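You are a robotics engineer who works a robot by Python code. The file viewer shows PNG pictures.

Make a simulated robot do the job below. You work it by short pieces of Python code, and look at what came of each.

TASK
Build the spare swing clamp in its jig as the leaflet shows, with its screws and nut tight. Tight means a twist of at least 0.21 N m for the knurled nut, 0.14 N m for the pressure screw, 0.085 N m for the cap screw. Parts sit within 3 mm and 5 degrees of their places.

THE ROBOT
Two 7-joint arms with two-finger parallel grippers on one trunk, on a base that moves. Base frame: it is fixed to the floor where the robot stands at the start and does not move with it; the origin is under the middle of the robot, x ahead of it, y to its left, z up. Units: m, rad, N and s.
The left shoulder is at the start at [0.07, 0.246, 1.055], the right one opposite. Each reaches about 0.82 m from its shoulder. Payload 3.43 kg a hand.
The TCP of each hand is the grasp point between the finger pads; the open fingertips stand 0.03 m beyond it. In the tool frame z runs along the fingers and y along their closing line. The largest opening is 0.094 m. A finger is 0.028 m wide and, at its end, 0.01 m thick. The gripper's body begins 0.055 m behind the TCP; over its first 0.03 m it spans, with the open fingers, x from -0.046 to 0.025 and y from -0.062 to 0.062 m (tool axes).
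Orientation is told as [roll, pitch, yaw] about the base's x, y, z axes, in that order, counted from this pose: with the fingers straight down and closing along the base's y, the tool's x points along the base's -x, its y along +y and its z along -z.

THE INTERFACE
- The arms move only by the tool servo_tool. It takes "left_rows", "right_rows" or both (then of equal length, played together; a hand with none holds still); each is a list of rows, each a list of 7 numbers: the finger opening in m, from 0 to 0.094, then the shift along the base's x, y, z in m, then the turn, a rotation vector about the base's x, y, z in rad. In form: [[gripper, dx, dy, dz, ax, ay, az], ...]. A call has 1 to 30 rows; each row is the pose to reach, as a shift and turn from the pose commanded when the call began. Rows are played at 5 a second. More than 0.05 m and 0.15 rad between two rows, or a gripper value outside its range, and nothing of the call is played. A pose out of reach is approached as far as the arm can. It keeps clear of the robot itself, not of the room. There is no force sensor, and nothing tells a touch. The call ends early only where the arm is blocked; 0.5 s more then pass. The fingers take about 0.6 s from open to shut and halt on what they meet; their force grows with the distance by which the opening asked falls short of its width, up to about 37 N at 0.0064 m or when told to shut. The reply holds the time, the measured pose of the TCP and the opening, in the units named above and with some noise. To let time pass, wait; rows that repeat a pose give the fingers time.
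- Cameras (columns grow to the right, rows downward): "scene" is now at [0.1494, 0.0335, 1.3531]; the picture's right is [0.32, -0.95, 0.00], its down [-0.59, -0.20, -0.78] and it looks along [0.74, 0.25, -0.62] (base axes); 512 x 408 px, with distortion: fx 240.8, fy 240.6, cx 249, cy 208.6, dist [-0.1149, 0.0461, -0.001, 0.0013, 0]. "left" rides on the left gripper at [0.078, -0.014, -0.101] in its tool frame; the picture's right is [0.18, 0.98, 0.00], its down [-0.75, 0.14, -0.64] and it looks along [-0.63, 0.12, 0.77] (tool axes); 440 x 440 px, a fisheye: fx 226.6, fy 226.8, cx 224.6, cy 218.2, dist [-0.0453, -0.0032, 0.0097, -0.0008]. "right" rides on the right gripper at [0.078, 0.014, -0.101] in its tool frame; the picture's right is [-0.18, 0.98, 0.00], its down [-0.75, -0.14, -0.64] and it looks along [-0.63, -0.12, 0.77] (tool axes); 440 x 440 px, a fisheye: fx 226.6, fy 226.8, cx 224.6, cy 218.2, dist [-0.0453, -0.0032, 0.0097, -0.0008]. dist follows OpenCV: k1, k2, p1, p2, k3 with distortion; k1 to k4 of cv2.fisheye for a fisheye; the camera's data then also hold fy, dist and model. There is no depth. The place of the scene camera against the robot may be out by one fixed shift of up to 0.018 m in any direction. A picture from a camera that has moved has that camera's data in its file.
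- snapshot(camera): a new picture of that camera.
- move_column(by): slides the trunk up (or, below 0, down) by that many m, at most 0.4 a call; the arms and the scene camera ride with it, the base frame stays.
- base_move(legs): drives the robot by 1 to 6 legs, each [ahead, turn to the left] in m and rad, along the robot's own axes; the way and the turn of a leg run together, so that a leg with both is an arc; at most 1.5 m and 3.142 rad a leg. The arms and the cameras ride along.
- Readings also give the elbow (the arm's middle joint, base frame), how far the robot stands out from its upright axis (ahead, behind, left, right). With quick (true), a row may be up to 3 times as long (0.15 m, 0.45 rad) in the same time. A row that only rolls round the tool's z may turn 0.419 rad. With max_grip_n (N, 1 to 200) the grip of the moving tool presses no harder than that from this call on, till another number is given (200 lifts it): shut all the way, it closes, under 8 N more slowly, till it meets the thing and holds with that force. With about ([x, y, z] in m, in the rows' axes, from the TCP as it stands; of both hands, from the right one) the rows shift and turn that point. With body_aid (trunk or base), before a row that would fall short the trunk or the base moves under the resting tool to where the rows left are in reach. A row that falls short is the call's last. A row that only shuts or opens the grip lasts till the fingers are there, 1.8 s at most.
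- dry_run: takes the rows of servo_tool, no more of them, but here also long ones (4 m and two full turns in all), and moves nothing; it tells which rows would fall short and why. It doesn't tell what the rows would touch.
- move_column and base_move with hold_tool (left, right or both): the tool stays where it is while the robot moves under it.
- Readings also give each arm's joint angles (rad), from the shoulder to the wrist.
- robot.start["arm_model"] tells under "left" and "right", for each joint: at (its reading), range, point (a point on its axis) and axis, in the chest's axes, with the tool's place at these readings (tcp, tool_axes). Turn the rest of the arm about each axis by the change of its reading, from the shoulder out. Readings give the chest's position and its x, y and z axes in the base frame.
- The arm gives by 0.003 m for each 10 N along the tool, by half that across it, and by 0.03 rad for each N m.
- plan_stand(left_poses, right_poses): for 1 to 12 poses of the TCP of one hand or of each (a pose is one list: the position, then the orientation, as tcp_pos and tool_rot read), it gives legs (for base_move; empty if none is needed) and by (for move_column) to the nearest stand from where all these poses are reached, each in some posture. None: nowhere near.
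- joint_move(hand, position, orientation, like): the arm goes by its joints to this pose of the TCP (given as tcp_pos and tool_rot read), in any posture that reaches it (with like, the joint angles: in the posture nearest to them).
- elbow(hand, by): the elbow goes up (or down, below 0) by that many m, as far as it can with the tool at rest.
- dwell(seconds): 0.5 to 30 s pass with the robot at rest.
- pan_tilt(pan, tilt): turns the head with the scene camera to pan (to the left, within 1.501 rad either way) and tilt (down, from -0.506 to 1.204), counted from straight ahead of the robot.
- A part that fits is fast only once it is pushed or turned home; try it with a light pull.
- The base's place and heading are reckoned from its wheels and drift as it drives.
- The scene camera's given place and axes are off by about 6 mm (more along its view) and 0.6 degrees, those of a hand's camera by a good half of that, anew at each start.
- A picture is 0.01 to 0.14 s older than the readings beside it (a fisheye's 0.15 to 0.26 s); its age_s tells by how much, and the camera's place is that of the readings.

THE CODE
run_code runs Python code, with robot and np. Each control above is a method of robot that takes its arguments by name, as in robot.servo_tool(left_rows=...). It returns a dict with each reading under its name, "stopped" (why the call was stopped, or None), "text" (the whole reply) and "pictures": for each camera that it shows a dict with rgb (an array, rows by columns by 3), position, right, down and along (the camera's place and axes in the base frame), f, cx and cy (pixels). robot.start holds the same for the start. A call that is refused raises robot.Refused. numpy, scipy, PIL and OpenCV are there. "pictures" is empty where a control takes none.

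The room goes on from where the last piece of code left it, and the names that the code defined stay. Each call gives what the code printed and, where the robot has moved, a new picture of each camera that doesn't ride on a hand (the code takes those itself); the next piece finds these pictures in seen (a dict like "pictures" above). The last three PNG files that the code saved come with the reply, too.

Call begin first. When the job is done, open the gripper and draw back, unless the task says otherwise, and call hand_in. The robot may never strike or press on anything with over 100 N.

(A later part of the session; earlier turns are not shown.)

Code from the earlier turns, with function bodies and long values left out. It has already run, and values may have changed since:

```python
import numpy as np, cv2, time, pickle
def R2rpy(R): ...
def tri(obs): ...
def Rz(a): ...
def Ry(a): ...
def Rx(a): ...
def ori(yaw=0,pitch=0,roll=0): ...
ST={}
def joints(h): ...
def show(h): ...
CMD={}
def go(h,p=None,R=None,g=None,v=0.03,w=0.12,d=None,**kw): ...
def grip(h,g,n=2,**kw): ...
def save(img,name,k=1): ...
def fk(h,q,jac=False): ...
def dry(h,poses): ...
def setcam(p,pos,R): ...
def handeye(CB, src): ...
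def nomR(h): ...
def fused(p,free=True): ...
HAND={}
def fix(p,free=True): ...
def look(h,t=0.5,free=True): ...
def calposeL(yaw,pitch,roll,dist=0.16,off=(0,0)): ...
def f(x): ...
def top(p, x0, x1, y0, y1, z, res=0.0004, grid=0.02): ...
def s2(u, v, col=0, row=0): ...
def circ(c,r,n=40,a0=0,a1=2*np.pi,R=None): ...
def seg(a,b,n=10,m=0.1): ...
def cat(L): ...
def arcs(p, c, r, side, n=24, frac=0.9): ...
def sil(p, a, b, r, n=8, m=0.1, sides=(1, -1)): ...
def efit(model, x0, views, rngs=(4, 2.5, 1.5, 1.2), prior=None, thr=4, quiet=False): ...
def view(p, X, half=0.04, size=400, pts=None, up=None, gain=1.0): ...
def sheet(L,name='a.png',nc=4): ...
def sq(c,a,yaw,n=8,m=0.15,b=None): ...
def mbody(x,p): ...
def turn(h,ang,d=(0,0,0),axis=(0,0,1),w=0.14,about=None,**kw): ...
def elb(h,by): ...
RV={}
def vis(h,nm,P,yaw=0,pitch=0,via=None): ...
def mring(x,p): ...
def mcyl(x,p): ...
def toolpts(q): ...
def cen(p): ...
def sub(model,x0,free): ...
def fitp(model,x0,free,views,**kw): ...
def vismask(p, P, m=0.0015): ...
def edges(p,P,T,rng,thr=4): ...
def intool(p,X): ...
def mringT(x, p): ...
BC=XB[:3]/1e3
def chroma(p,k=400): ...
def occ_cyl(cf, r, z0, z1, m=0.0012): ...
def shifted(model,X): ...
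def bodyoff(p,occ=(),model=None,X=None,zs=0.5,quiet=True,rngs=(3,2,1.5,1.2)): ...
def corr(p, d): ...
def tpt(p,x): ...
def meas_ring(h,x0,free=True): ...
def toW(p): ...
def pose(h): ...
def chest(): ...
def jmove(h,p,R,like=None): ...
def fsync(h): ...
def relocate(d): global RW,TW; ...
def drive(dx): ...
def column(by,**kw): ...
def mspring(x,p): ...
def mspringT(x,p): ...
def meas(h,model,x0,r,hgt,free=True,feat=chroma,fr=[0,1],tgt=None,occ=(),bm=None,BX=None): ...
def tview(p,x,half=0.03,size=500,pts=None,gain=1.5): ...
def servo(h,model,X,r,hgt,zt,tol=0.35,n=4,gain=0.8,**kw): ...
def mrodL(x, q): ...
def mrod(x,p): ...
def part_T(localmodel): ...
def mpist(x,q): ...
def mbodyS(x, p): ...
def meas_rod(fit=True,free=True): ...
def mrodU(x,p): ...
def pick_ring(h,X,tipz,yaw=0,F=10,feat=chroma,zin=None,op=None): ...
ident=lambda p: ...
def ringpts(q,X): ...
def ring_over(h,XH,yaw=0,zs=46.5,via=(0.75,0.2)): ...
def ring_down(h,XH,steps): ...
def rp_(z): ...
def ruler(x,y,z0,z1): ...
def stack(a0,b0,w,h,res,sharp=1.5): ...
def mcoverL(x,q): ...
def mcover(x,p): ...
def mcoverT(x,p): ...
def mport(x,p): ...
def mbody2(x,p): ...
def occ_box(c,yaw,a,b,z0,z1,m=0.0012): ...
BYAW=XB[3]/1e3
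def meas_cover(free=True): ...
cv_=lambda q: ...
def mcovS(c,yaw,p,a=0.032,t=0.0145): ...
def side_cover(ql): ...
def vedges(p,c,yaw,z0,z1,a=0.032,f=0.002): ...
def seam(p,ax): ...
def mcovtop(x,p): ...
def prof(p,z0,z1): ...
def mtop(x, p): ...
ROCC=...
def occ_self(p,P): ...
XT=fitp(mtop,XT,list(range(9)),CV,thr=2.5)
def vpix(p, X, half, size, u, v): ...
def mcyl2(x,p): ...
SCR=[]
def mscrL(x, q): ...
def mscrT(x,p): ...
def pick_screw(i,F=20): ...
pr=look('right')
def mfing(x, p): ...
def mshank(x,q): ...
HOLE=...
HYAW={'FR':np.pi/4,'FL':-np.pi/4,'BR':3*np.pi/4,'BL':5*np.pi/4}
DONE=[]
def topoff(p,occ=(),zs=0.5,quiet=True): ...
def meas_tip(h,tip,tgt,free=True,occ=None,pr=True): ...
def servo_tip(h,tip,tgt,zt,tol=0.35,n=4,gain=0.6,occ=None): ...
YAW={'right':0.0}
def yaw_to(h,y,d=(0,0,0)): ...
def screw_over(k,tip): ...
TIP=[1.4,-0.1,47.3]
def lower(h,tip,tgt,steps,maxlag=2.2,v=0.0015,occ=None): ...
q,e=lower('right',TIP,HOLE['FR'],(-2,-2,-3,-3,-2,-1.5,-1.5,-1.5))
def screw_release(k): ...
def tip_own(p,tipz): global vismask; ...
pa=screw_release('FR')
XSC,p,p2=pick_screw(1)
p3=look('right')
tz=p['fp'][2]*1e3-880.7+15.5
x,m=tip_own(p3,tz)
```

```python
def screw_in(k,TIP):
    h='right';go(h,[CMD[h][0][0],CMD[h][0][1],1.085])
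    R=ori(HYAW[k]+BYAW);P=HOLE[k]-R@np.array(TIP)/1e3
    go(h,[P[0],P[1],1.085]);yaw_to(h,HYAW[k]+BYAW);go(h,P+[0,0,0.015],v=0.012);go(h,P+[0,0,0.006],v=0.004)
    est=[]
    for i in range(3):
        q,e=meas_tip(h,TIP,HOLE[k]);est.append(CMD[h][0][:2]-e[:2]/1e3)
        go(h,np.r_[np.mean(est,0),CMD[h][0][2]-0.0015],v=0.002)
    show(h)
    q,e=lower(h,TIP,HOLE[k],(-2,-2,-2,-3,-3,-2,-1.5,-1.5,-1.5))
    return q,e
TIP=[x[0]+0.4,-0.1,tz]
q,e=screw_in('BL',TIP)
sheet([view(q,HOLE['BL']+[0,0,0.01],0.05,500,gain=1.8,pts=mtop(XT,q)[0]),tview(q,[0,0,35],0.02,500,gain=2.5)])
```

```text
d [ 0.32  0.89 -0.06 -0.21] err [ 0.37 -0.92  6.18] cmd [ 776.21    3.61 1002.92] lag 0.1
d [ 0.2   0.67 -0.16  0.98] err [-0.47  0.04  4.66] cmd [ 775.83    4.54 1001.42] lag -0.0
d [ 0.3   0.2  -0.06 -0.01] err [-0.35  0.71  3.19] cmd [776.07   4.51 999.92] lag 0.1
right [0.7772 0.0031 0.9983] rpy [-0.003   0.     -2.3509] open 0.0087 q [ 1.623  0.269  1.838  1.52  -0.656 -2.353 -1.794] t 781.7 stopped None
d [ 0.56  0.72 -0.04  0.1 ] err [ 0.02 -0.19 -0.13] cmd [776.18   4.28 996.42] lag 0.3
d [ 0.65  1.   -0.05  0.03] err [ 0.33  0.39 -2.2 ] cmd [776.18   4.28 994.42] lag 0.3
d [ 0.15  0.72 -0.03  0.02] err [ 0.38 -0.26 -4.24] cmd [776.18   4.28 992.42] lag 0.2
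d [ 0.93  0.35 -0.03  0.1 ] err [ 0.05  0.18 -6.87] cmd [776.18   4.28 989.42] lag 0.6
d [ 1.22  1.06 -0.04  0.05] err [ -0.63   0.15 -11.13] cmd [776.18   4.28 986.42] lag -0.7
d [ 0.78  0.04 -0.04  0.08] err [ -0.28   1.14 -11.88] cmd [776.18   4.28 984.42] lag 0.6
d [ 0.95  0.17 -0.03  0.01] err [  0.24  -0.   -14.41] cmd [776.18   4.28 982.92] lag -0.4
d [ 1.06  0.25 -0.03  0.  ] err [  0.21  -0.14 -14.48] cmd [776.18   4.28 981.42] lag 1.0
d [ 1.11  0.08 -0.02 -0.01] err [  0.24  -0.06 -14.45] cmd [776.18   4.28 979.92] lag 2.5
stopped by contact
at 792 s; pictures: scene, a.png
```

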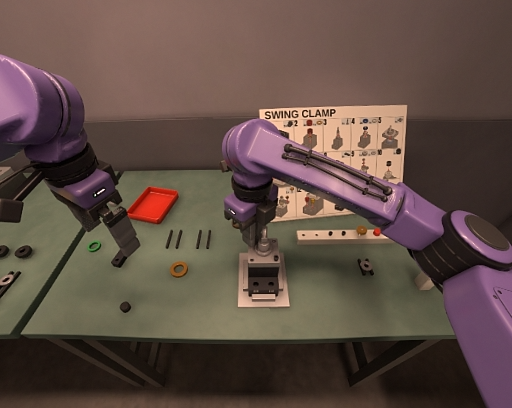

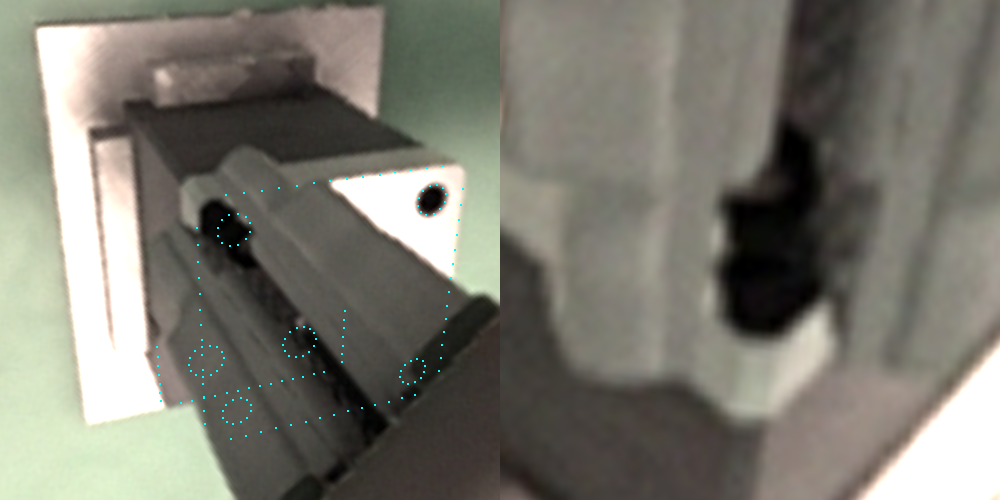

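```python
go('right',d=[0,0,0.002])
go('left',[0.72,0.2,1.04],ori(-1.2,-0.6));go('left',[0.72,0.15,0.99],ori(-1.2,-0.85));pl=look('left')
go('right',d=[0,0,0.006],v=0.002);pl2=look('left');pr=look('right')
sheet([view(pl,HOLE['BL']+[0,0,0.005],0.03,500,gain=1.8),view(pl2,HOLE['BL']+[0,0,0.005],0.03,500,gain=1.8),tview(pr,[0,0,35],0.02,500,gain=2.5)])
```

```text
at 798 s; pictures: scene, a.png
```

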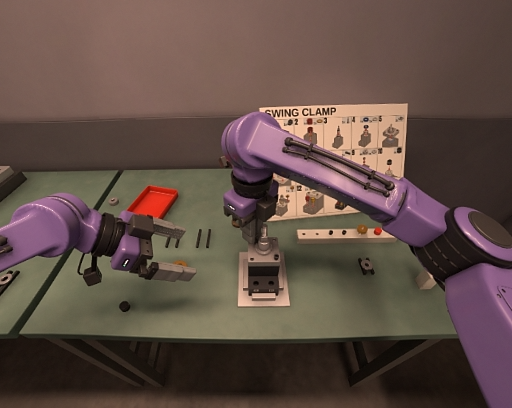

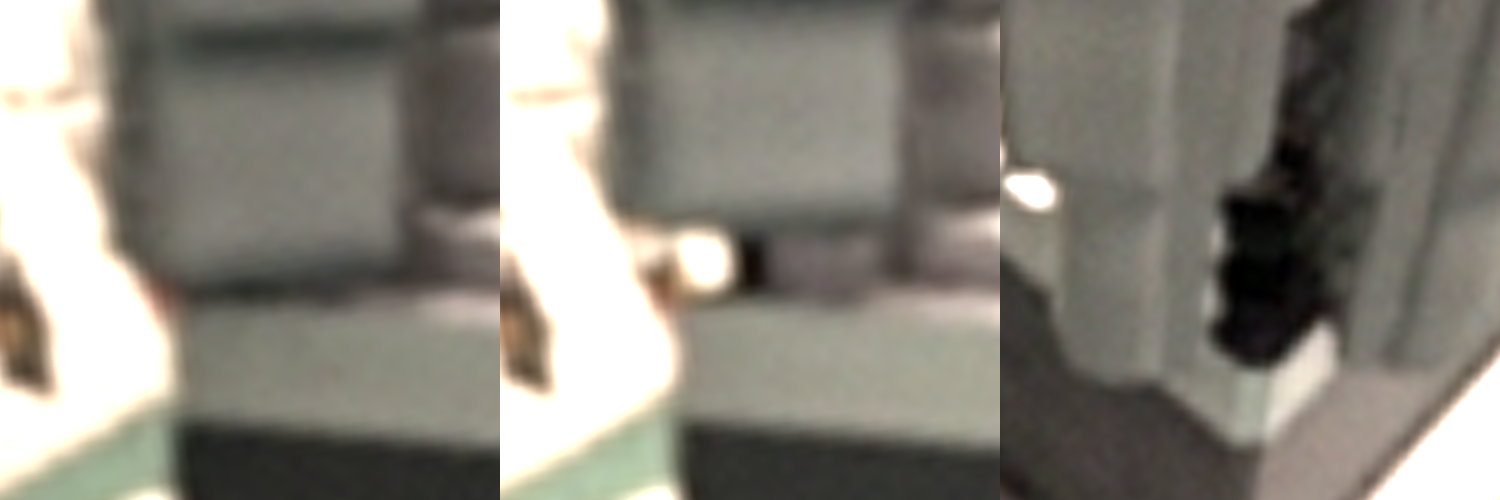

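```python
go('right',d=[0,0,-0.0075],v=0.002)
go('left',[0.72,0.24,1.06],ori(-1.0,-0.4))
pa=screw_release('BL')
def get_screw(i):
    go('right',[0.82,-0.15,1.05])
    XSC,p,p2=pick_screw(i)
    go('right',[0.76,-0.16,0.97]);p3=look('right');tz=p['fp'][2]*1e3-880.7+15.5
    x,m=tip_own(p3,tz);print(x[:3],'expected from poses',p['fp'][0]*1e3-SCR[i][0])
    return [x[0]+0.4,-0.1,tz],tview(p3,[0,0,38],0.02,400,pts=m(x,p3)[0],gain=2)
TIP,im=get_screw(2)
q,e=screw_in('FL',TIP)
sheet([view(pa,BC+[0,0,0.02],0.045,400,gain=1.3),im,view(q,HOLE['FL']+[0,0,0.01],0.05,400,gain=1.8,pts=mtop(XT,q)[0]),tview(q,[0,0,35],0.02,400,gain=2.5)])
```

```text
fit [ 854.22 -199.87] med res 0.24 n 30 / 30
corr [ 0.436   0.2847 -6.1577]
closed 0.0083 [ 854.4152 -199.7997  912.3853]
fit [ 0.12 -0.95] med res 0.00 n 2 / 20
open 0.0083
[-0.5475 -0.1    31.1853] expected from poses 0.8719718710121924
d [-0.18 -0.14 -0.38  2.64] err [0.54 0.2  6.76] cmd [ 728.21    3.64 1003.34] lag 0.4
d [-0.08 -0.54 -1.99  0.8 ] err [-0.5   0.75  6.59] cmd [ 727.67    3.44 1001.84] lag 0.1
d [ 0.07 -0.22 -0.34  6.56] err [ 0.07 -0.02  3.64] cmd [ 727.92    3.07 1000.34] lag 0.3
right [0.7287 0.0029 1.0009] rpy [-0.      0.002  -0.7789] open 0.0083 q [ 2.728 -0.058  0.688  1.703  0.117 -1.285  1.908] t 837.4 stopped None
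d [ 0.12 -1.09 -1.5   1.53] err [0.18 0.24 1.06] cmd [727.9    3.07 996.84] lag 0.1
d [-0.33 -0.54 -1.07 -0.24] err [ 0.24  0.76 -0.99] cmd [727.9    3.07 994.84] lag 0.4
d [ 0.5  -0.47 -1.43  0.54] err [ 0.32  0.26 -3.17] cmd [727.9    3.07 992.84] lag -0.1
d [ 0.08 -0.79 -0.68  0.3 ] err [-0.66  0.34 -6.83] cmd [727.9    3.07 989.84] lag -0.0
d [-0.8  -0.49 -0.76  3.6 ] err [-0.12  0.75 -9.94] cmd [727.9    3.07 986.84] lag -0.2
d [ 0.18 -0.57 -0.46  0.65] err [ -0.02   0.03 -11.87] cmd [727.9    3.07 984.84] lag 0.2
d [-1.5  -0.1  -1.15  9.49] err [  0.73   0.19 -12.9 ] cmd [727.9    3.07 983.34] lag -0.0
d [ 0.17 -0.38 -0.94  0.47] err [  0.34   0.41 -14.11] cmd [727.9    3.07 981.84] lag 0.4
d [ 0.17 -0.38 -1.19  0.83] err [  0.29   0.56 -13.83] cmd [727.9    3.07 980.34] lag 2.0
stopped by contact
at 848 s; pictures: scene, a.png
```

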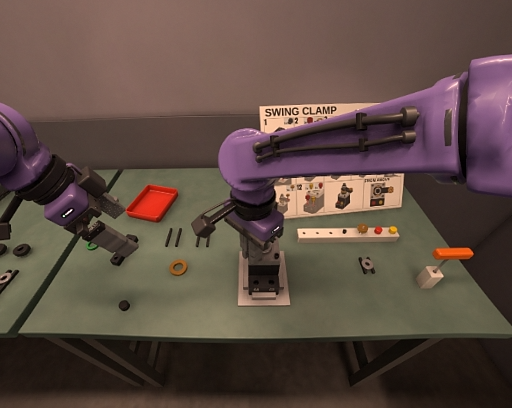

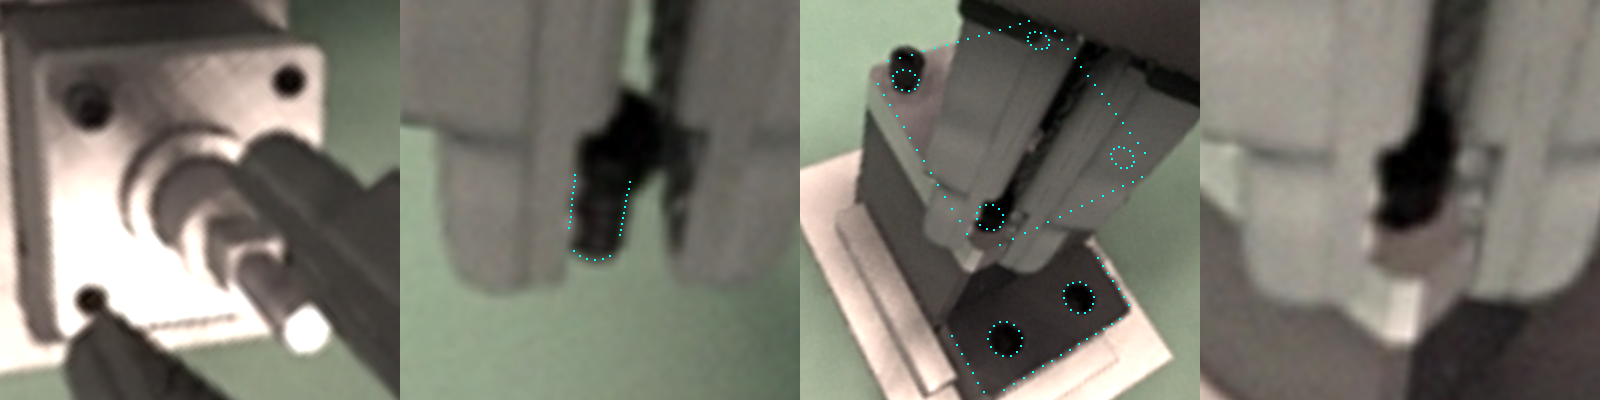

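```python
pa=screw_release('FL')
TIP,im=get_screw(3)
q,e=screw_in('BR',TIP)
sheet([view(pa,BC+[0,0,0.02],0.045,400,gain=1.3),im,view(q,HOLE['BR']+[0,0,0.01],0.05,400,gain=1.8,pts=mtop(XT,q)[0]),tview(q,[0,0,35],0.02,400,gain=2.5)])
```

```text
fit [ 853.8  -235.38] med res 0.10 n 30 / 30
corr [ 0.6347 -0.6939 -5.9671]
closed 0.0084 [ 854.4817 -235.4941  912.4412]
fit [ 0.98 -0.03] med res 0.00 n 2 / 20
open 0.0084
[ 0.4147 -0.1    31.2412] expected from poses 1.1814590215761882
d [ 0.18  0.4  -0.11  0.6 ] err [ 0.44 -0.45  5.68] cmd [ 775.92  -43.7  1003.39] lag -0.4
d [ 0.11 -0.04 -0.17 -1.14] err [-0.42  0.83  4.38] cmd [ 775.48  -43.25 1001.89] lag -0.3
d [ 0.47  0.36 -0.01 -0.11] err [-0.38 -0.08  3.36] cmd [ 775.7   -43.67 1000.39] lag 0.3
right [ 0.7758 -0.0435  1.0004] rpy [ 0.001  -0.002   2.3581] open 0.0084 q [ 1.995  0.433  1.419  1.62  -0.559 -1.932 -0.574] t 881.9 stopped None
d [ 0.38  0.19 -0.06 -0.19] err [ 0.11 -0.6   0.23] cmd [775.82 -43.64 996.89] lag 0.7
d [ 0.33 -0.3  -0.07 -0.11] err [ 0.98 -0.42 -2.17] cmd [775.82 -43.64 994.89] lag 0.3
d [ 1.2   0.51 -0.08 -0.21] err [ 1.   -0.43 -3.9 ] cmd [775.82 -43.64 992.89] lag 0.5
d [-0.23  0.44 -0.05 -0.25] err [ 0.35 -0.19 -7.1 ] cmd [775.82 -43.64 989.89] lag 0.3
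d [-0.4   0.36 -0.01 -0.15] err [ 0.64 -0.58 -9.88] cmd [775.82 -43.64 986.89] lag 0.6
d [ 0.58 -0.42 -0.09 -0.23] err [  0.34  -0.25 -12.6 ] cmd [775.82 -43.64 984.89] lag -0.2
d [-0.21  0.16 -0.09 -0.76] err [  0.2   -0.06 -13.93] cmd [775.82 -43.64 983.39] lag -0.0
d [-0.16  0.1  -0.08 -0.56] err [  0.21  -0.08 -13.89] cmd [775.82 -43.64 981.89] lag 1.5
d [-0.57 -0.23 -0.08 -0.63] err [  0.18  -0.06 -13.91] cmd [775.82 -43.64 980.39] lag 3.0
stopped by contact
at 893 s; pictures: scene, a.png
```

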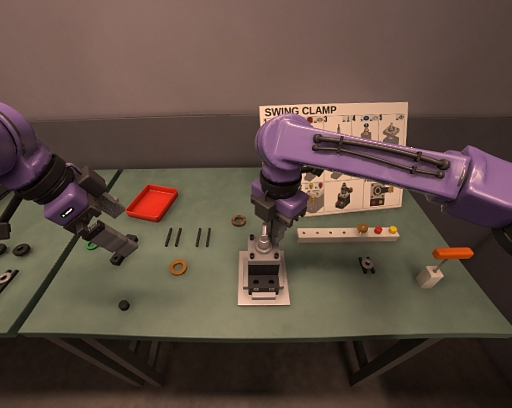

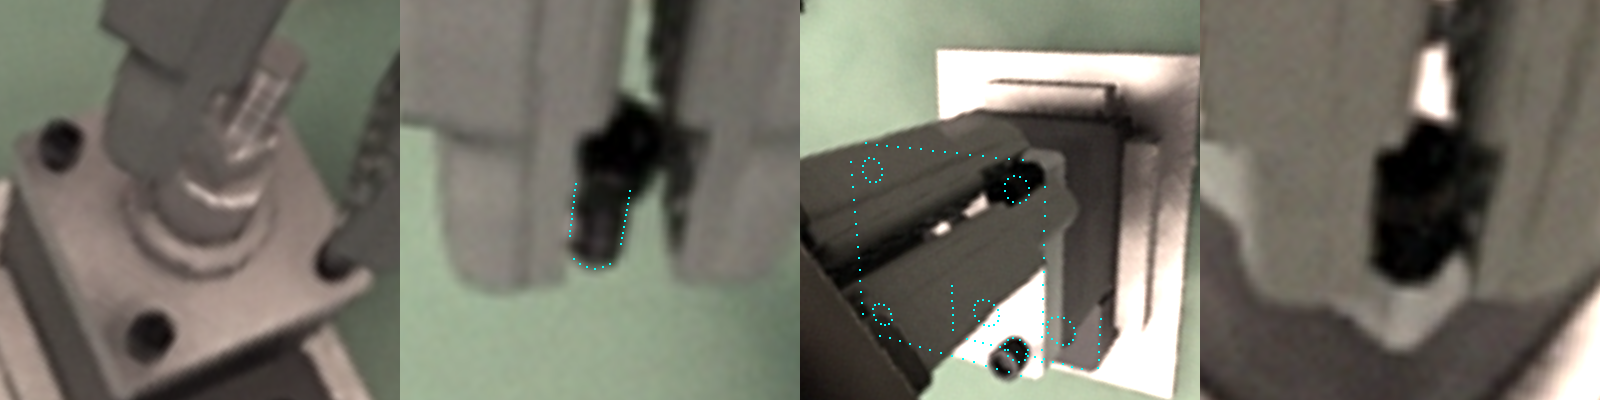

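```python
pa=screw_release('BR')
go('right',[0.74,-0.2,1.1])
def obs_pose(az,dist,el_z,pitch=-0.85,tgt=None):
    # left camera at azimuth az (direction from target to camera), horizontal distance dist, height el_z
    tgt=BC if tgt is None else tgt
    R=ori(az-np.pi,pitch);c=np.r_[tgt[:2]+dist*np.array([np.cos(az),np.sin(az)]),el_z]
    return c-R@HAND['left'][0],R
P=obs_pose(np.radians(112),0.19,0.975);print(P[0],dry('left',[(P[0]-P[1][:,2]*0.06,P[1]),P]))
go('left',P[0]-P[1][:,2]*0.06,P[1]);go('left',*P,v=0.015);pl=look('left');show('left')
def mcovside(x,p):
    c=np.r_[BC[:2],0.95015];return cat([sq(c,0.032,BYAW,14,0.1),vedges(p,BC,BYAW,0.002,0.012),vedges(p,BC,BYAW,-0.03,-0.003),mseam(p)])
def mseam(p):
    o=np.array(p['position'])-BC;R=Rz(BYAW);K=[R@[sx*.032,sy*.032,0] for sx,sy in[(1,1),(-1,1),(-1,-1),(1,-1)]];L=[]
    for i in range(4):
        m=(K[i]+K[(i+1)%4])/2
        if (o-m)@m/0.032>0.03: L.append(seg(BC+K[i],BC+K[(i+1)%4],14))
    return cat(L)
def sideoff(p,quiet=True):
    oc=ROCC[:4]+[occ_cyl(HOLE[k],0.005,0,0.011) for k in HOLE]
    return corr(p,bodyoff(p,oc,mcovside,XT,zs=1,quiet=quiet))
ql=sideoff(pl,False)
def headpts(z): return np.vstack([circ(HOLE[k]+[0,0,z],0.005,16)[0] for k in HOLE])
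save(view(ql,BC+[0,0,0.02],0.05,1400,gain=1.8,pts=[((0,255,255),headpts(0.0075)),((255,255,0),mcovside(XT,ql)[0])])[300:1100],'a.png')
```

```text
[0.7435 0.0387 0.969 ] every row is in reach
left [0.7423 0.0409 0.97  ] rpy [-0.003  -0.85   -1.1869] open 0.0937 q [ 1.834  0.99   1.388  2.218 -1.264 -0.77   0.241] t 907.3 stopped None
fit [ 0.96 -1.73 -0.46 -0.36] med res 0.11 n 114 / 132
at 907 s; pictures: scene, a.png
```

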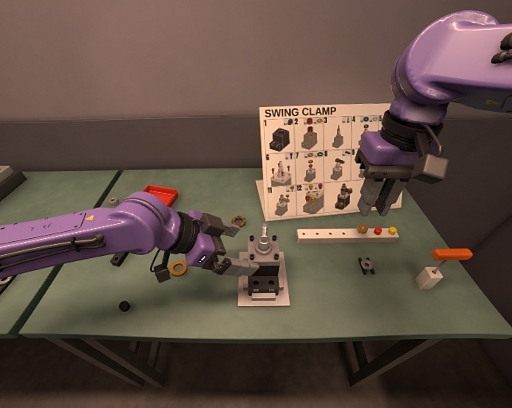

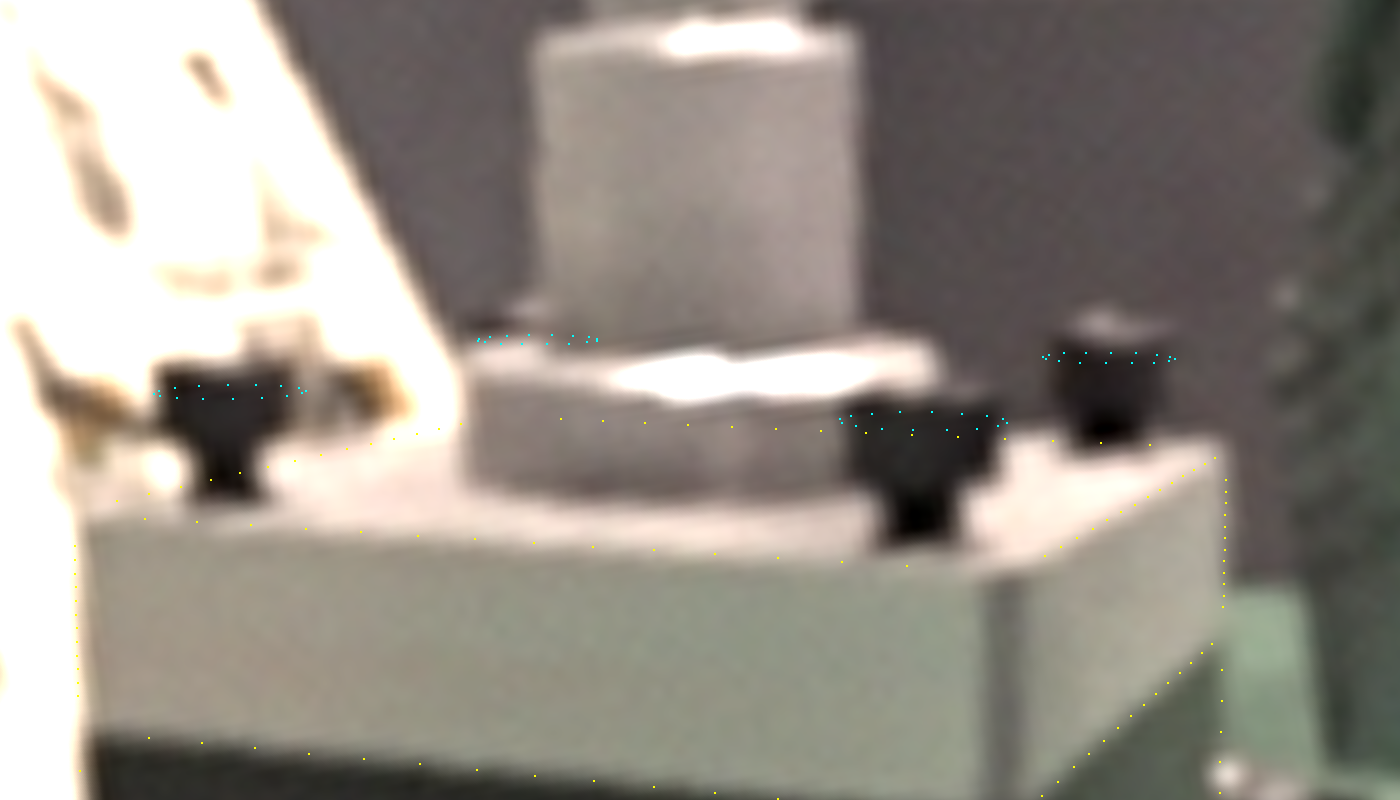

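```python
OBS1=ql
from scipy.spatial import ConvexHull
def rbox_sil(q,half,f,n=9):
    # silhouette of a rounded box centred at origin seen from q['position']
    o=np.array(q['position']);d=-o/np.linalg.norm(o);h=np.array(half)-f
    K=np.array([[i*h[0],j*h[1],k*h[2]] for i in(1,-1) for j in(1,-1) for k in(1,-1)])
    a=np.cross(d,[0.3,0.2,1]);a/=np.linalg.norm(a);b=np.cross(d,a);V=K-o;uv=np.c_[V@a,V@b]/(V@d)[:,None]
    hv=list(ConvexHull(uv).vertices);k=hv.index(min(hv));hv=hv[k:]+hv[:k];L=[]
    for i,j in zip(hv,hv[1:]+hv[:1]):
        nn=np.cross(K[i]-o,K[j]-o);nn/=np.linalg.norm(nn);nn*=np.sign(nn@(K[i]+K[j]))
        L.append(seg(K[i]+nn*f,K[j]+nn*f,n,0.08))
    while len(L)<6: L.append(L[0])
    return cat(L)
def mhandle(x,p):
    c=np.array(x[:3])/1e3;R=Rz(x[3]/1e3)@Rx(x[7]/1e3)@Ry(x[8]/1e3)
    P,T=rbox_sil({'position':(np.array(p['position'])-c)@R},np.array(x[4:7])/1e3,0.003);return P@R.T+c,T@R.T
K0=[0.725,-0.40,0.93];VV=[RV[k] for k in('t1','t2','t3')]
hc=tri([(p,vpix(p,K0,0.09,600,*uv)) for p,uv in zip(VV,[(345,192),(295,288),(268,222)])]);print(hc)
ho=tri([(p,vpix(p,K0,0.09,600,*uv)) for p,uv in zip(VV,[(335,371),(274,356),(273,372)])]);print(ho)
XK=fitp(mhandle,np.r_[hc[0]*1e3,0,8,35,9,0,0],[0,1,2,3,4,5,6],[chroma(p) for p in VV],rngs=(5,3,2,1.5))
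XK=fitp(mhandle,XK,list(range(9)),VV,rngs=(2,1.5))
sheet([view(p,K0,0.09,500,gain=1.3,pts=mhandle(XK,p)[0]) for p in VV])
```

```text
(array([ 0.714 , -0.3905,  0.9747]), [1.13, 0.81, 0.58])
(array([ 0.7142, -0.3907,  0.9095]), [0.19, 0.67, 0.56])
fit [ 714.69 -390.58  975.06    1.87    8.52   35.18    8.84] med res 0.22 n 152 / 162
fit [ 714.25 -390.52  975.15    3.42    8.46   35.04    9.52    0.43  -39.77] med res 0.16 n 152 / 162
at 907 s; pictures: a.png
```

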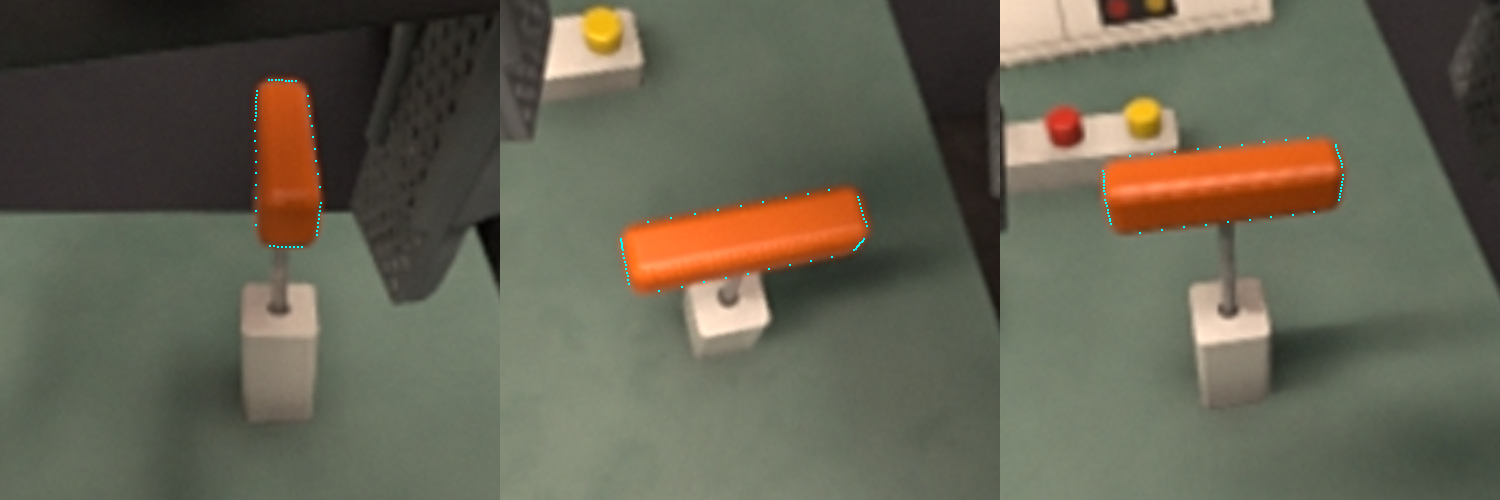

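```python
KH=np.array([714.3,-390.55,975.1])/1e3;KY=np.pi/2+0.003
go('right',[0.72,-0.33,1.08]);yaw_to('right',KY);go('right',[KH[0],KH[1],1.05],g=0.04);go('right',[KH[0],KH[1],1.0],v=0.01)
p=look('right');x=fitp(mhandle,np.r_[XK[:7],0,0],[0,1,3],[p],rngs=(3,2,1.5));print(p['fp']*1e3)
e=np.r_[x[:2]/1e3-p['fp'][:2],0.9805-p['fp'][2]];print(e*1e3)
go('right',d=e,v=0.006);grip('right',0.024,n=2);grip('right',0.0,n=6,max_grip_n=20);p1=look('right',free=False);print(p1['open'],p1['fp']*1e3,CMD['right'][0]*1e3)
KEYCMD=CMD['right']
go('right',d=[0,0,0.02],v=0.003);go('right',d=[0,0,0.05],v=0.006);p2=look('right');show('right')
sheet([view(p,KH-[0,0,0.03],0.06,500,pts=mhandle(x,p)[0]),tview(p1,[0,0,60],0.06),tview(p2,[0,0,60],0.06)])
```

```text
fit [ 714.64 -390.97    3.88] med res 0.11 n 54 / 54
[ 714.7734 -391.1341 1000.4791]
[ -0.1369   0.1678 -19.9791]
0.0218 [ 713.7609 -390.6165  979.8621] [ 714.1631 -390.3822  980.0209]
right [ 0.7141 -0.3901  1.05  ] rpy [ 0.001  -0.003   1.5781] open 0.0218 q [ 2.381  1.368  1.192  1.874 -0.316 -2.482 -0.08 ] t 924.0 stopped None
at 924 s; pictures: scene, a.png
```

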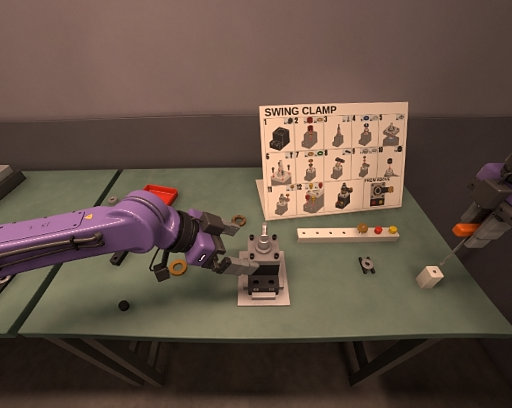

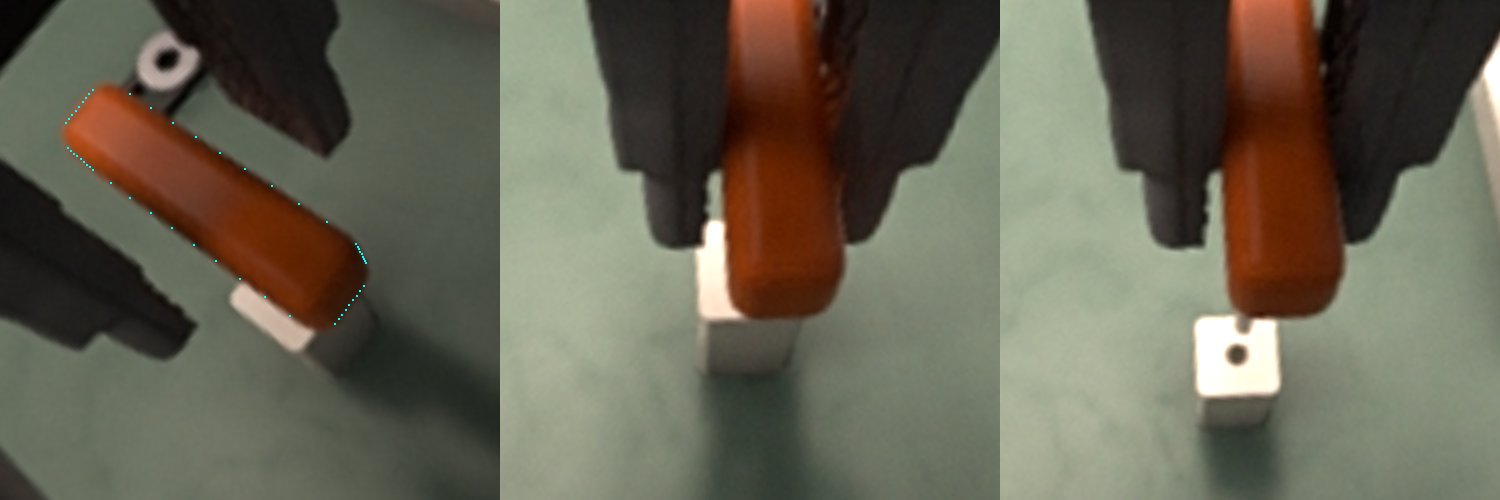

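```python
HOLDER=np.array([714.2,-390.7,909.5])/1e3
go('right',[0.72,-0.3,1.12])
go('left',CMD['left'][0]-CMD['left'][1][:,2]*0.07);go('left',[0.66,0.12,1.03],ori(-np.pi/2,-0.85));go('left',[0.66,0.02,1.0])
go('right',[0.655,-0.1,1.12]);go('right',[0.655,-0.07,1.085])
KV=[]
for y in(0,np.pi/2,np.pi,1.5*np.pi):
    yaw_to('right',y-0.2);a=look('right');b=look('left');KV.append((a,b))
sheet([view(b,tpt(a,[0,0,85]),0.05,450,gain=1.6,pts=np.array([tpt(a,[0,0,z]) for z in range(30,125,5)])) for a,b in KV])
```

```text
at 949 s; pictures: scene, a.png
```

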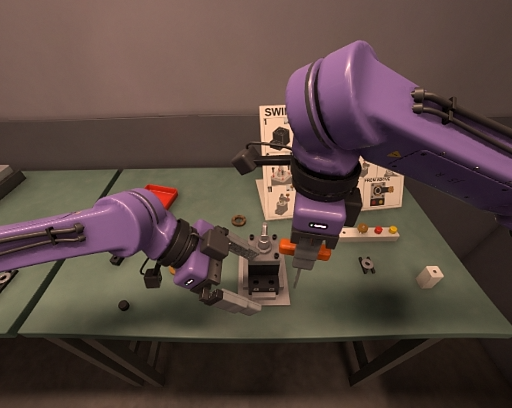

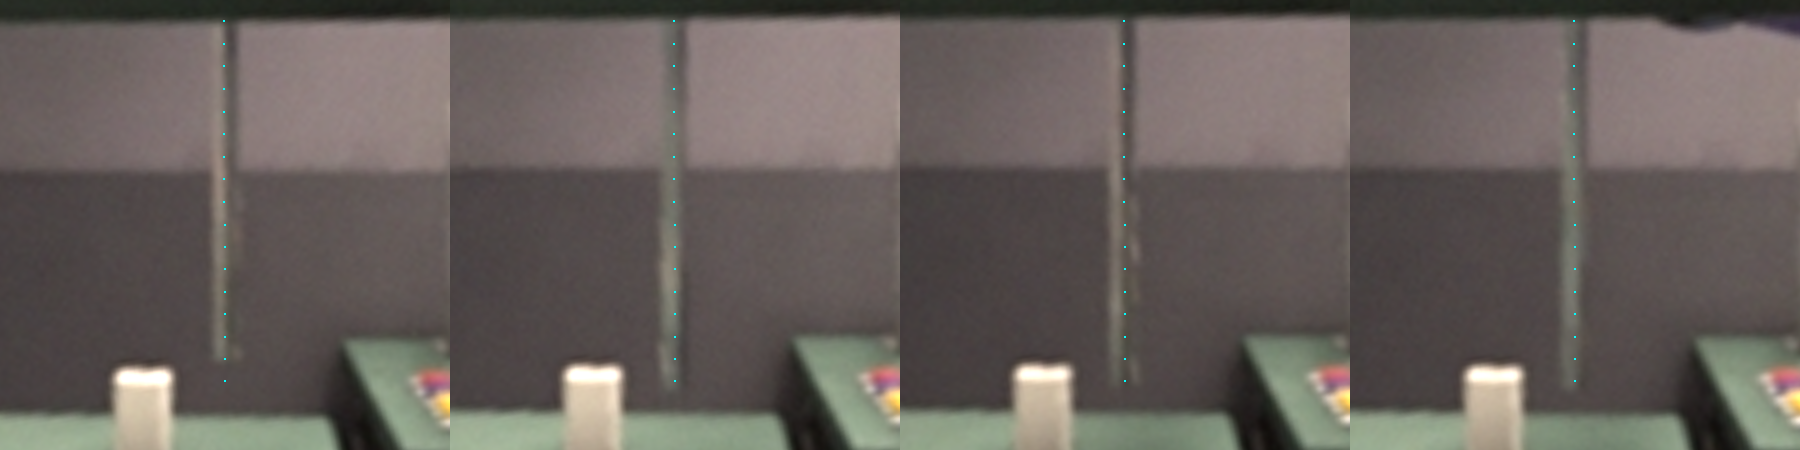

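```python
print([a['open'] for a,b in KV])
sheet([tview(a,[0,0,60],0.06,400) for a,b in KV])
```

```text
[0.0218, 0.0218, 0.0218, 0.0218]
at 949 s; pictures: a.png
```

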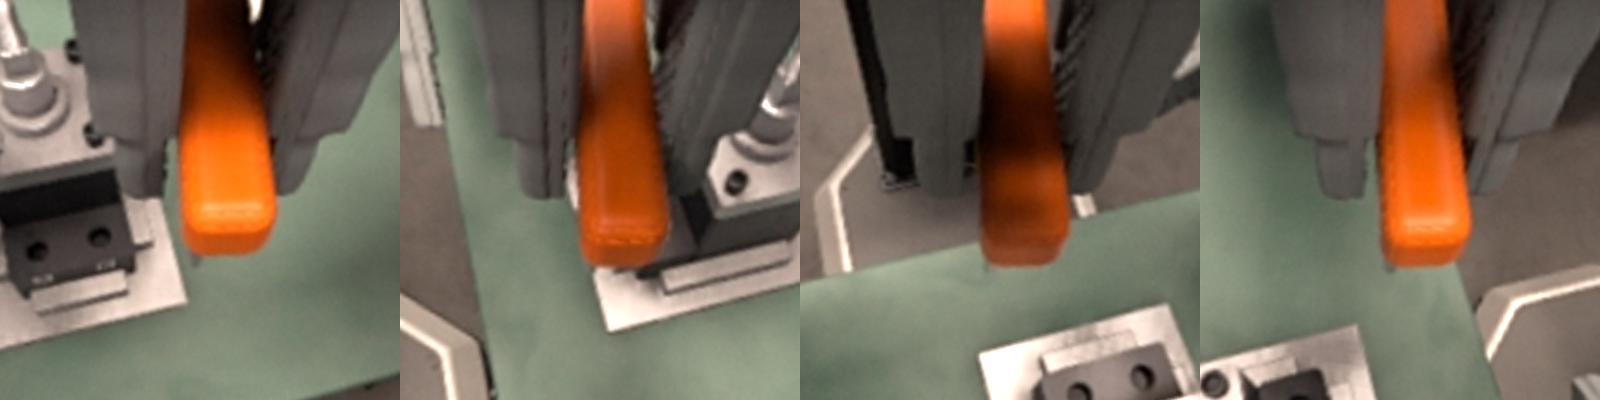

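```python
yaw_to('right',KY);go('right',[0.70,-0.25,1.1]);go('right',[KEYCMD[0][0],KEYCMD[0][1],1.06]);go('right',[KEYCMD[0][0],KEYCMD[0][1],1.037],v=0.005)
p=look('right');print(p['fp']*1e3,R2rpy(p['fR']),tpt(p,[0,0,121])*1e3,HOLDER*1e3)
def mholder(x,p): return cat([sq(np.array(x[:3])/1e3,x[4]/1e3,x[3]/1e3,8),circ(np.array(x[:3])/1e3,x[5]/1e3,14)])
XHO=efit(mholder,[714.2,-390.7,909.5,0,13,3.5],[RV['t1'],RV['t2'],RV['t3'],p2],thr=2)
sheet([view(p,HOLDER,0.025,500,pts=[((0,255,255),mholder(XHO,p)[0]),((255,0,0),circ(tpt(p,[0,0,121]),0.0025,12)[0])])])
```

```text
[ 714.662  -390.3194 1036.9758] [0.0008 0.0001 1.5718] [ 714.5661 -390.3351  915.9759] [ 714.2 -390.7  909.5]
fit [ 714.58 -390.56  909.67   -0.92   13.74    3.69] med res 0.24 n 180 / 184
at 959 s; pictures: scene, a.png
```

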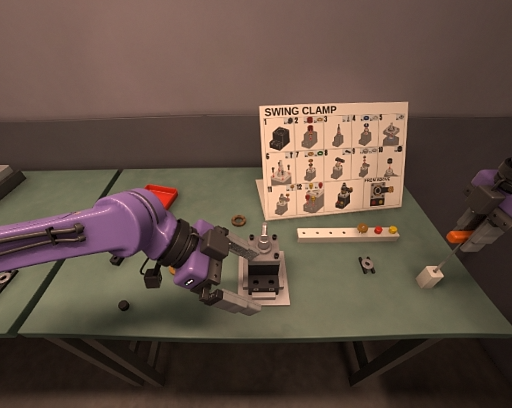

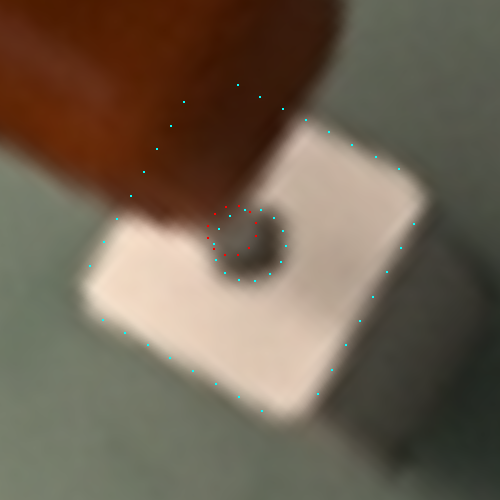

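```python
for z in(1.028,1.02,1.005,0.990):
    go('right',[KEYCMD[0][0],KEYCMD[0][1],z],v=0.003);p=look('right',free=False);print(z,p['fp']*1e3,p['open'])
ims=[tview(p,[0,0,60],0.06,400)]
grip('right',0.0,n=5,max_grip_n=200);print('full force',ST['right_opening']);p=look('right');ims.append(tview(p,[0,0,60],0.06,400))
go('right',d=[0,0,-0.003],v=0.002)
grip('right',0.035,n=3)
for z in(0.984,0.990,0.996):
    go('right',[KEYCMD[0][0],KEYCMD[0][1],z],v=0.005);grip('right',0.0,n=6,max_grip_n=20);p=look('right');print(z,p['open']);
    if z<0.996: grip('right',0.035,n=3)
ims.append(tview(p,[0,0,60],0.06,400));sheet(ims)
```

```text
1.028 [ 714.6413 -391.2306 1028.3635] 0.022
1.02 [ 714.8828 -391.1685 1020.4492] 0.022
1.005 [ 713.9996 -390.9304 1005.1419] 0.022
0.99 [ 714.3774 -390.7344  991.027 ] 0.022
full force 0.0218
0.984 0.0221
0.99 0.0178
0.996 0.0172
at 982 s; pictures: scene, a.png
```

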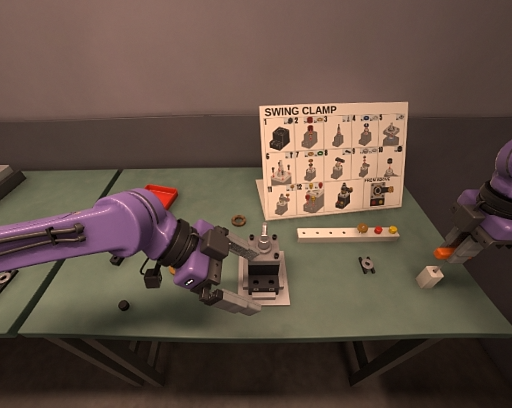

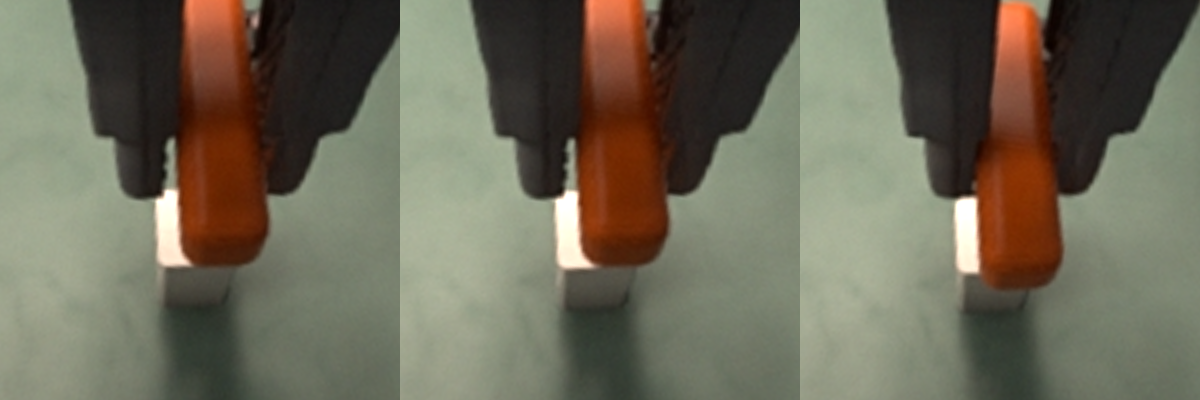

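```python
KEYCMD=CMD['right']
grip('right',0.0,n=2,max_grip_n=25)
go('right',d=[0,0,0.02],v=0.003);go('right',d=[0,0,0.05],v=0.006)
go('right',[0.72,-0.3,1.12]);go('right',[0.655,-0.1,1.12]);go('right',[0.655,-0.07,1.10])
go('left',[0.66,0.02,0.995],ori(-np.pi/2,-0.6))
KV=[]
for y in(np.pi/2,np.pi,1.5*np.pi,np.pi/2,0):
    yaw_to('right',y-0.2);a=look('right');b=look('left');KV.append((a,b))
print([a['open'] for a,b in KV])
sheet([view(b,tpt(a,[0,0,110]),0.035,350,gain=1.6,pts=np.array([tpt(a,[0,0,z]) for z in range(30,140,5)])) for a,b in KV],nc=5)
```

```text
[0.0171, 0.0171, 0.0171, 0.0171, 0.0171]
at 1013 s; pictures: scene, a.png
```

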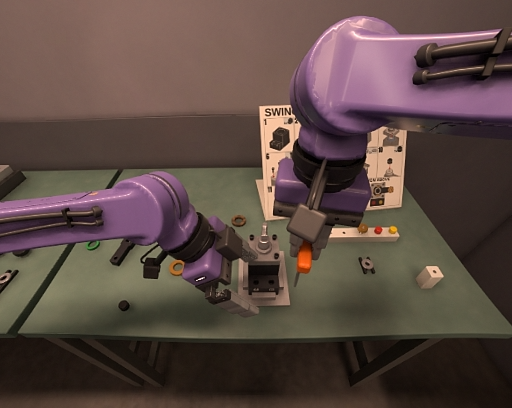

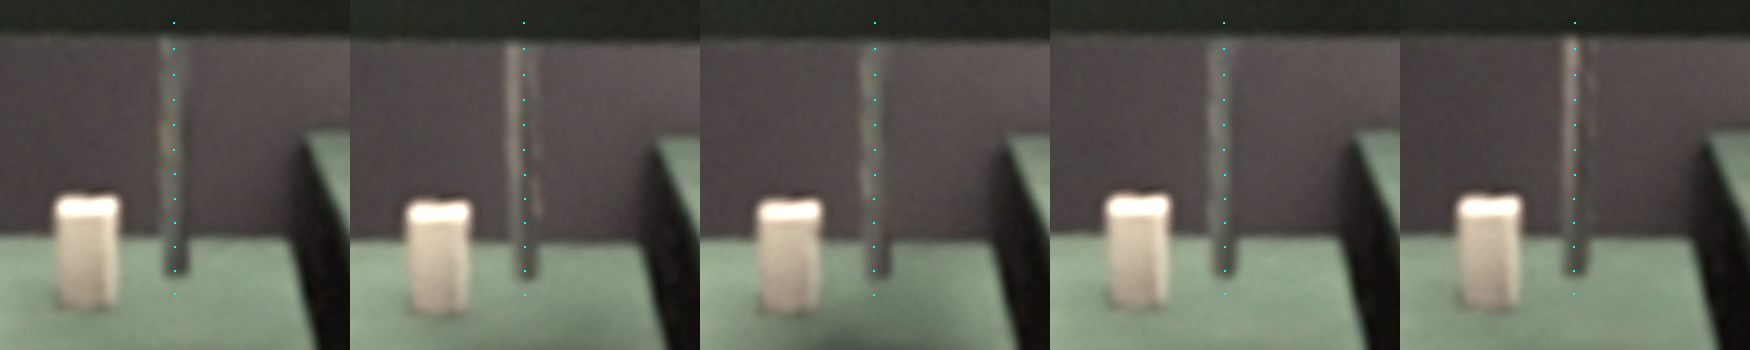

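```python
KT=[0.1,0,131.0]
go('left',[0.68,0.1,1.04],ori(-np.pi/2,-0.7))
POBS=obs_pose(np.radians(112),0.205,0.975);go('left',POBS[0]-POBS[1][:,2]*0.05,POBS[1]);go('left',*POBS,v=0.015)
def occ_key(p): return [occ_box(tpt(p,[0,0,31]),R2rpy(p['fR'])[2],0.036,0.0095,0,0.02),occ_cyl(tpt(p,KT),0.003,0,0.1)]
def key_to(k,z,yaw,v=0.01):
    R=ori(yaw);P=HOLE[k]+[0,0,z/1e3]-R@np.array(KT)/1e3;return P
go('right',[0.66,-0.07,1.125]);go('right',key_to('FR',40,0));yaw_to('right',4.0);go('right',key_to('FR',13,4.0),v=0.008)
show('right')
for i in range(2): q,e=meas_tip('right',KT,HOLE['FR'],occ=occ_key)
def side(k,half=0.016,size=400,q=None):
    ql=sideoff(look('left'));pts=[((255,255,0),np.array([HOLE[k]+[0,0,z/1e3] for z in(0,6,9.3)]))]
    if q is not None: pts.append(((0,255,255),np.array([tpt(q,KT)])))
    return view(ql,HOLE[k]+[0,0,0.008],half,size,gain=1.8,pts=pts),ql
im,ql=side('FR',size=500,q=q)
sheet([im,view(q,BC+[0,0,0.015],0.05,500,pts=mtop(XT,q)[0])])
```

```text
right [ 0.7289 -0.0448  1.0949] rpy [ 0.001  -0.004  -2.2879] open 0.0171 q [ 1.93   0.431  1.789  1.639 -0.255 -2.449 -1.745] t 1026.6 stopped None
d [0.02 0.23 0.7  5.37] err [ 0.03 -0.29 12.86] cmd [ 728.51  -44.61 1094.15] lag 0.6
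d [-0.03  0.31  0.9   4.92] err [ 0.06 -0.37 12.71] cmd [ 728.51  -44.61 1094.15] lag 0.6
at 1028 s; pictures: scene, a.png
```

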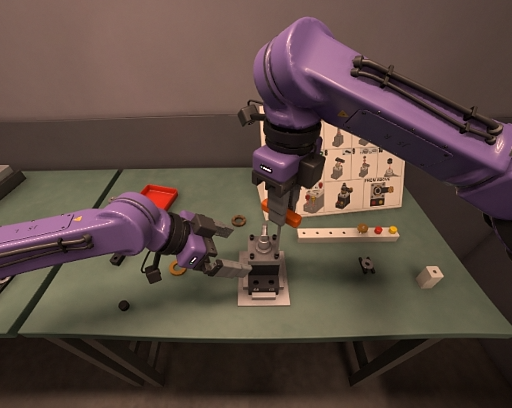

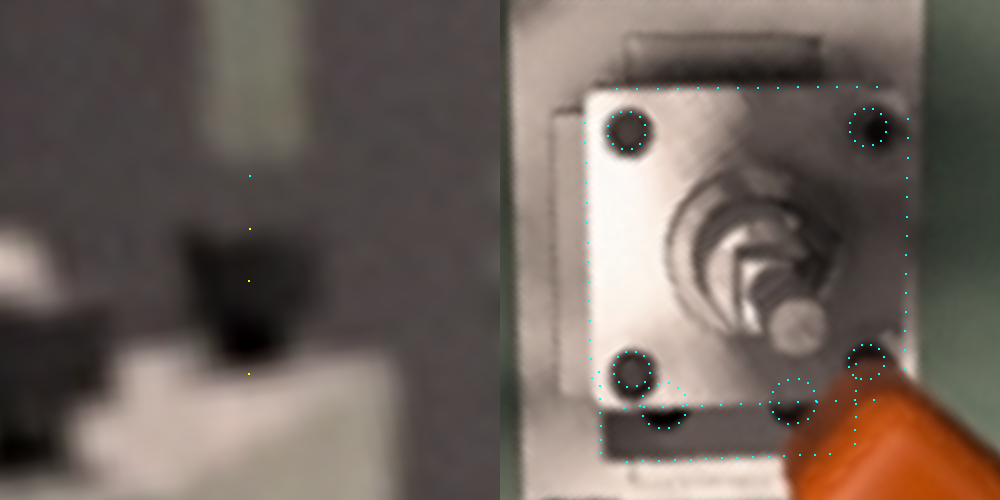

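```python
def fz(h='right'):
    c,Rc=chest();fp,fR=fk(h,joints(h));p,R=pose(h);return 0.6*p+0.4*(Rc@fp+c)
def kstat(k,tag=''):
    q,e=meas_tip('right',KT,HOLE[k],free=False,occ=occ_key,pr=False)
    print(tag,'yaw %.2f'%YAW['right'],'tip',np.round(e,1),'cmdz %.1f'%((CMD['right'][0][2]-HOLE[k][2])*1e3-KT[2]),'rawz %.1f'%((fz()[2]-HOLE[k][2])*1e3-KT[2]),'open %.1f'%(q['open']*1e3),'j7 %.2f'%q['q'][6]);return q,e
def kz(k,z,v=0.002): go('right',[CMD['right'][0][0],CMD['right'][0][1],HOLE[k][2]+(z+KT[2])/1e3],v=v)
def kturn(a,dz=0,w=0.1): turn('right',a,d=[0,0,dz/1e3],w=w);YAW['right']+=a
go('right',d=[0,0.0003,0])
ims=[]
for z in(10,8,6.5,5):
    kz('FR',z);q,e=kstat('FR')
ims.append(side('FR',size=300)[0])
for i in range(5):
    kturn(-0.25);q,e=kstat('FR');ims.append(side('FR',size=300)[0])
sheet(ims,nc=6)
```

```text
yaw 4.00 tip [ 0.1 -0.   9.6] cmdz 10.0 rawz 10.3 open 17.1 j7 -1.75
 yaw 4.00 tip [ 0.4 -0.1  7.9] cmdz 8.0 rawz 9.0 open 17.1 j7 -1.75
 yaw 4.00 tip [ 0.4 -0.2  6.9] cmdz 6.5 rawz 7.3 open 17.1 j7 -1.75
 yaw 4.00 tip [ 0.3 -0.2  5.7] cmdz 5.0 rawz 5.9 open 17.1 j7 -1.75
 yaw 3.75 tip [ 0.  -0.2  5.4] cmdz 5.0 rawz 5.9 open 17.1 j7 -1.58
 yaw 3.50 tip [-0.2 -0.3  5.8] cmdz 5.0 rawz 6.1 open 17.1 j7 -1.39
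 yaw 3.25 tip [-0.  -0.5  5.8] cmdz 5.0 rawz 5.8 open 17.1 j7 -1.21
 yaw 3.00 tip [-0.3  0.9  1.9] cmdz 5.0 rawz 5.4 open 17.1 j7 -1.01
 yaw 2.75 tip [-0.1 -0.4  5.1] cmdz 5.0 rawz 5.4 open 17.1 j7 -0.83
at 1044 s; pictures: scene, a.png
```

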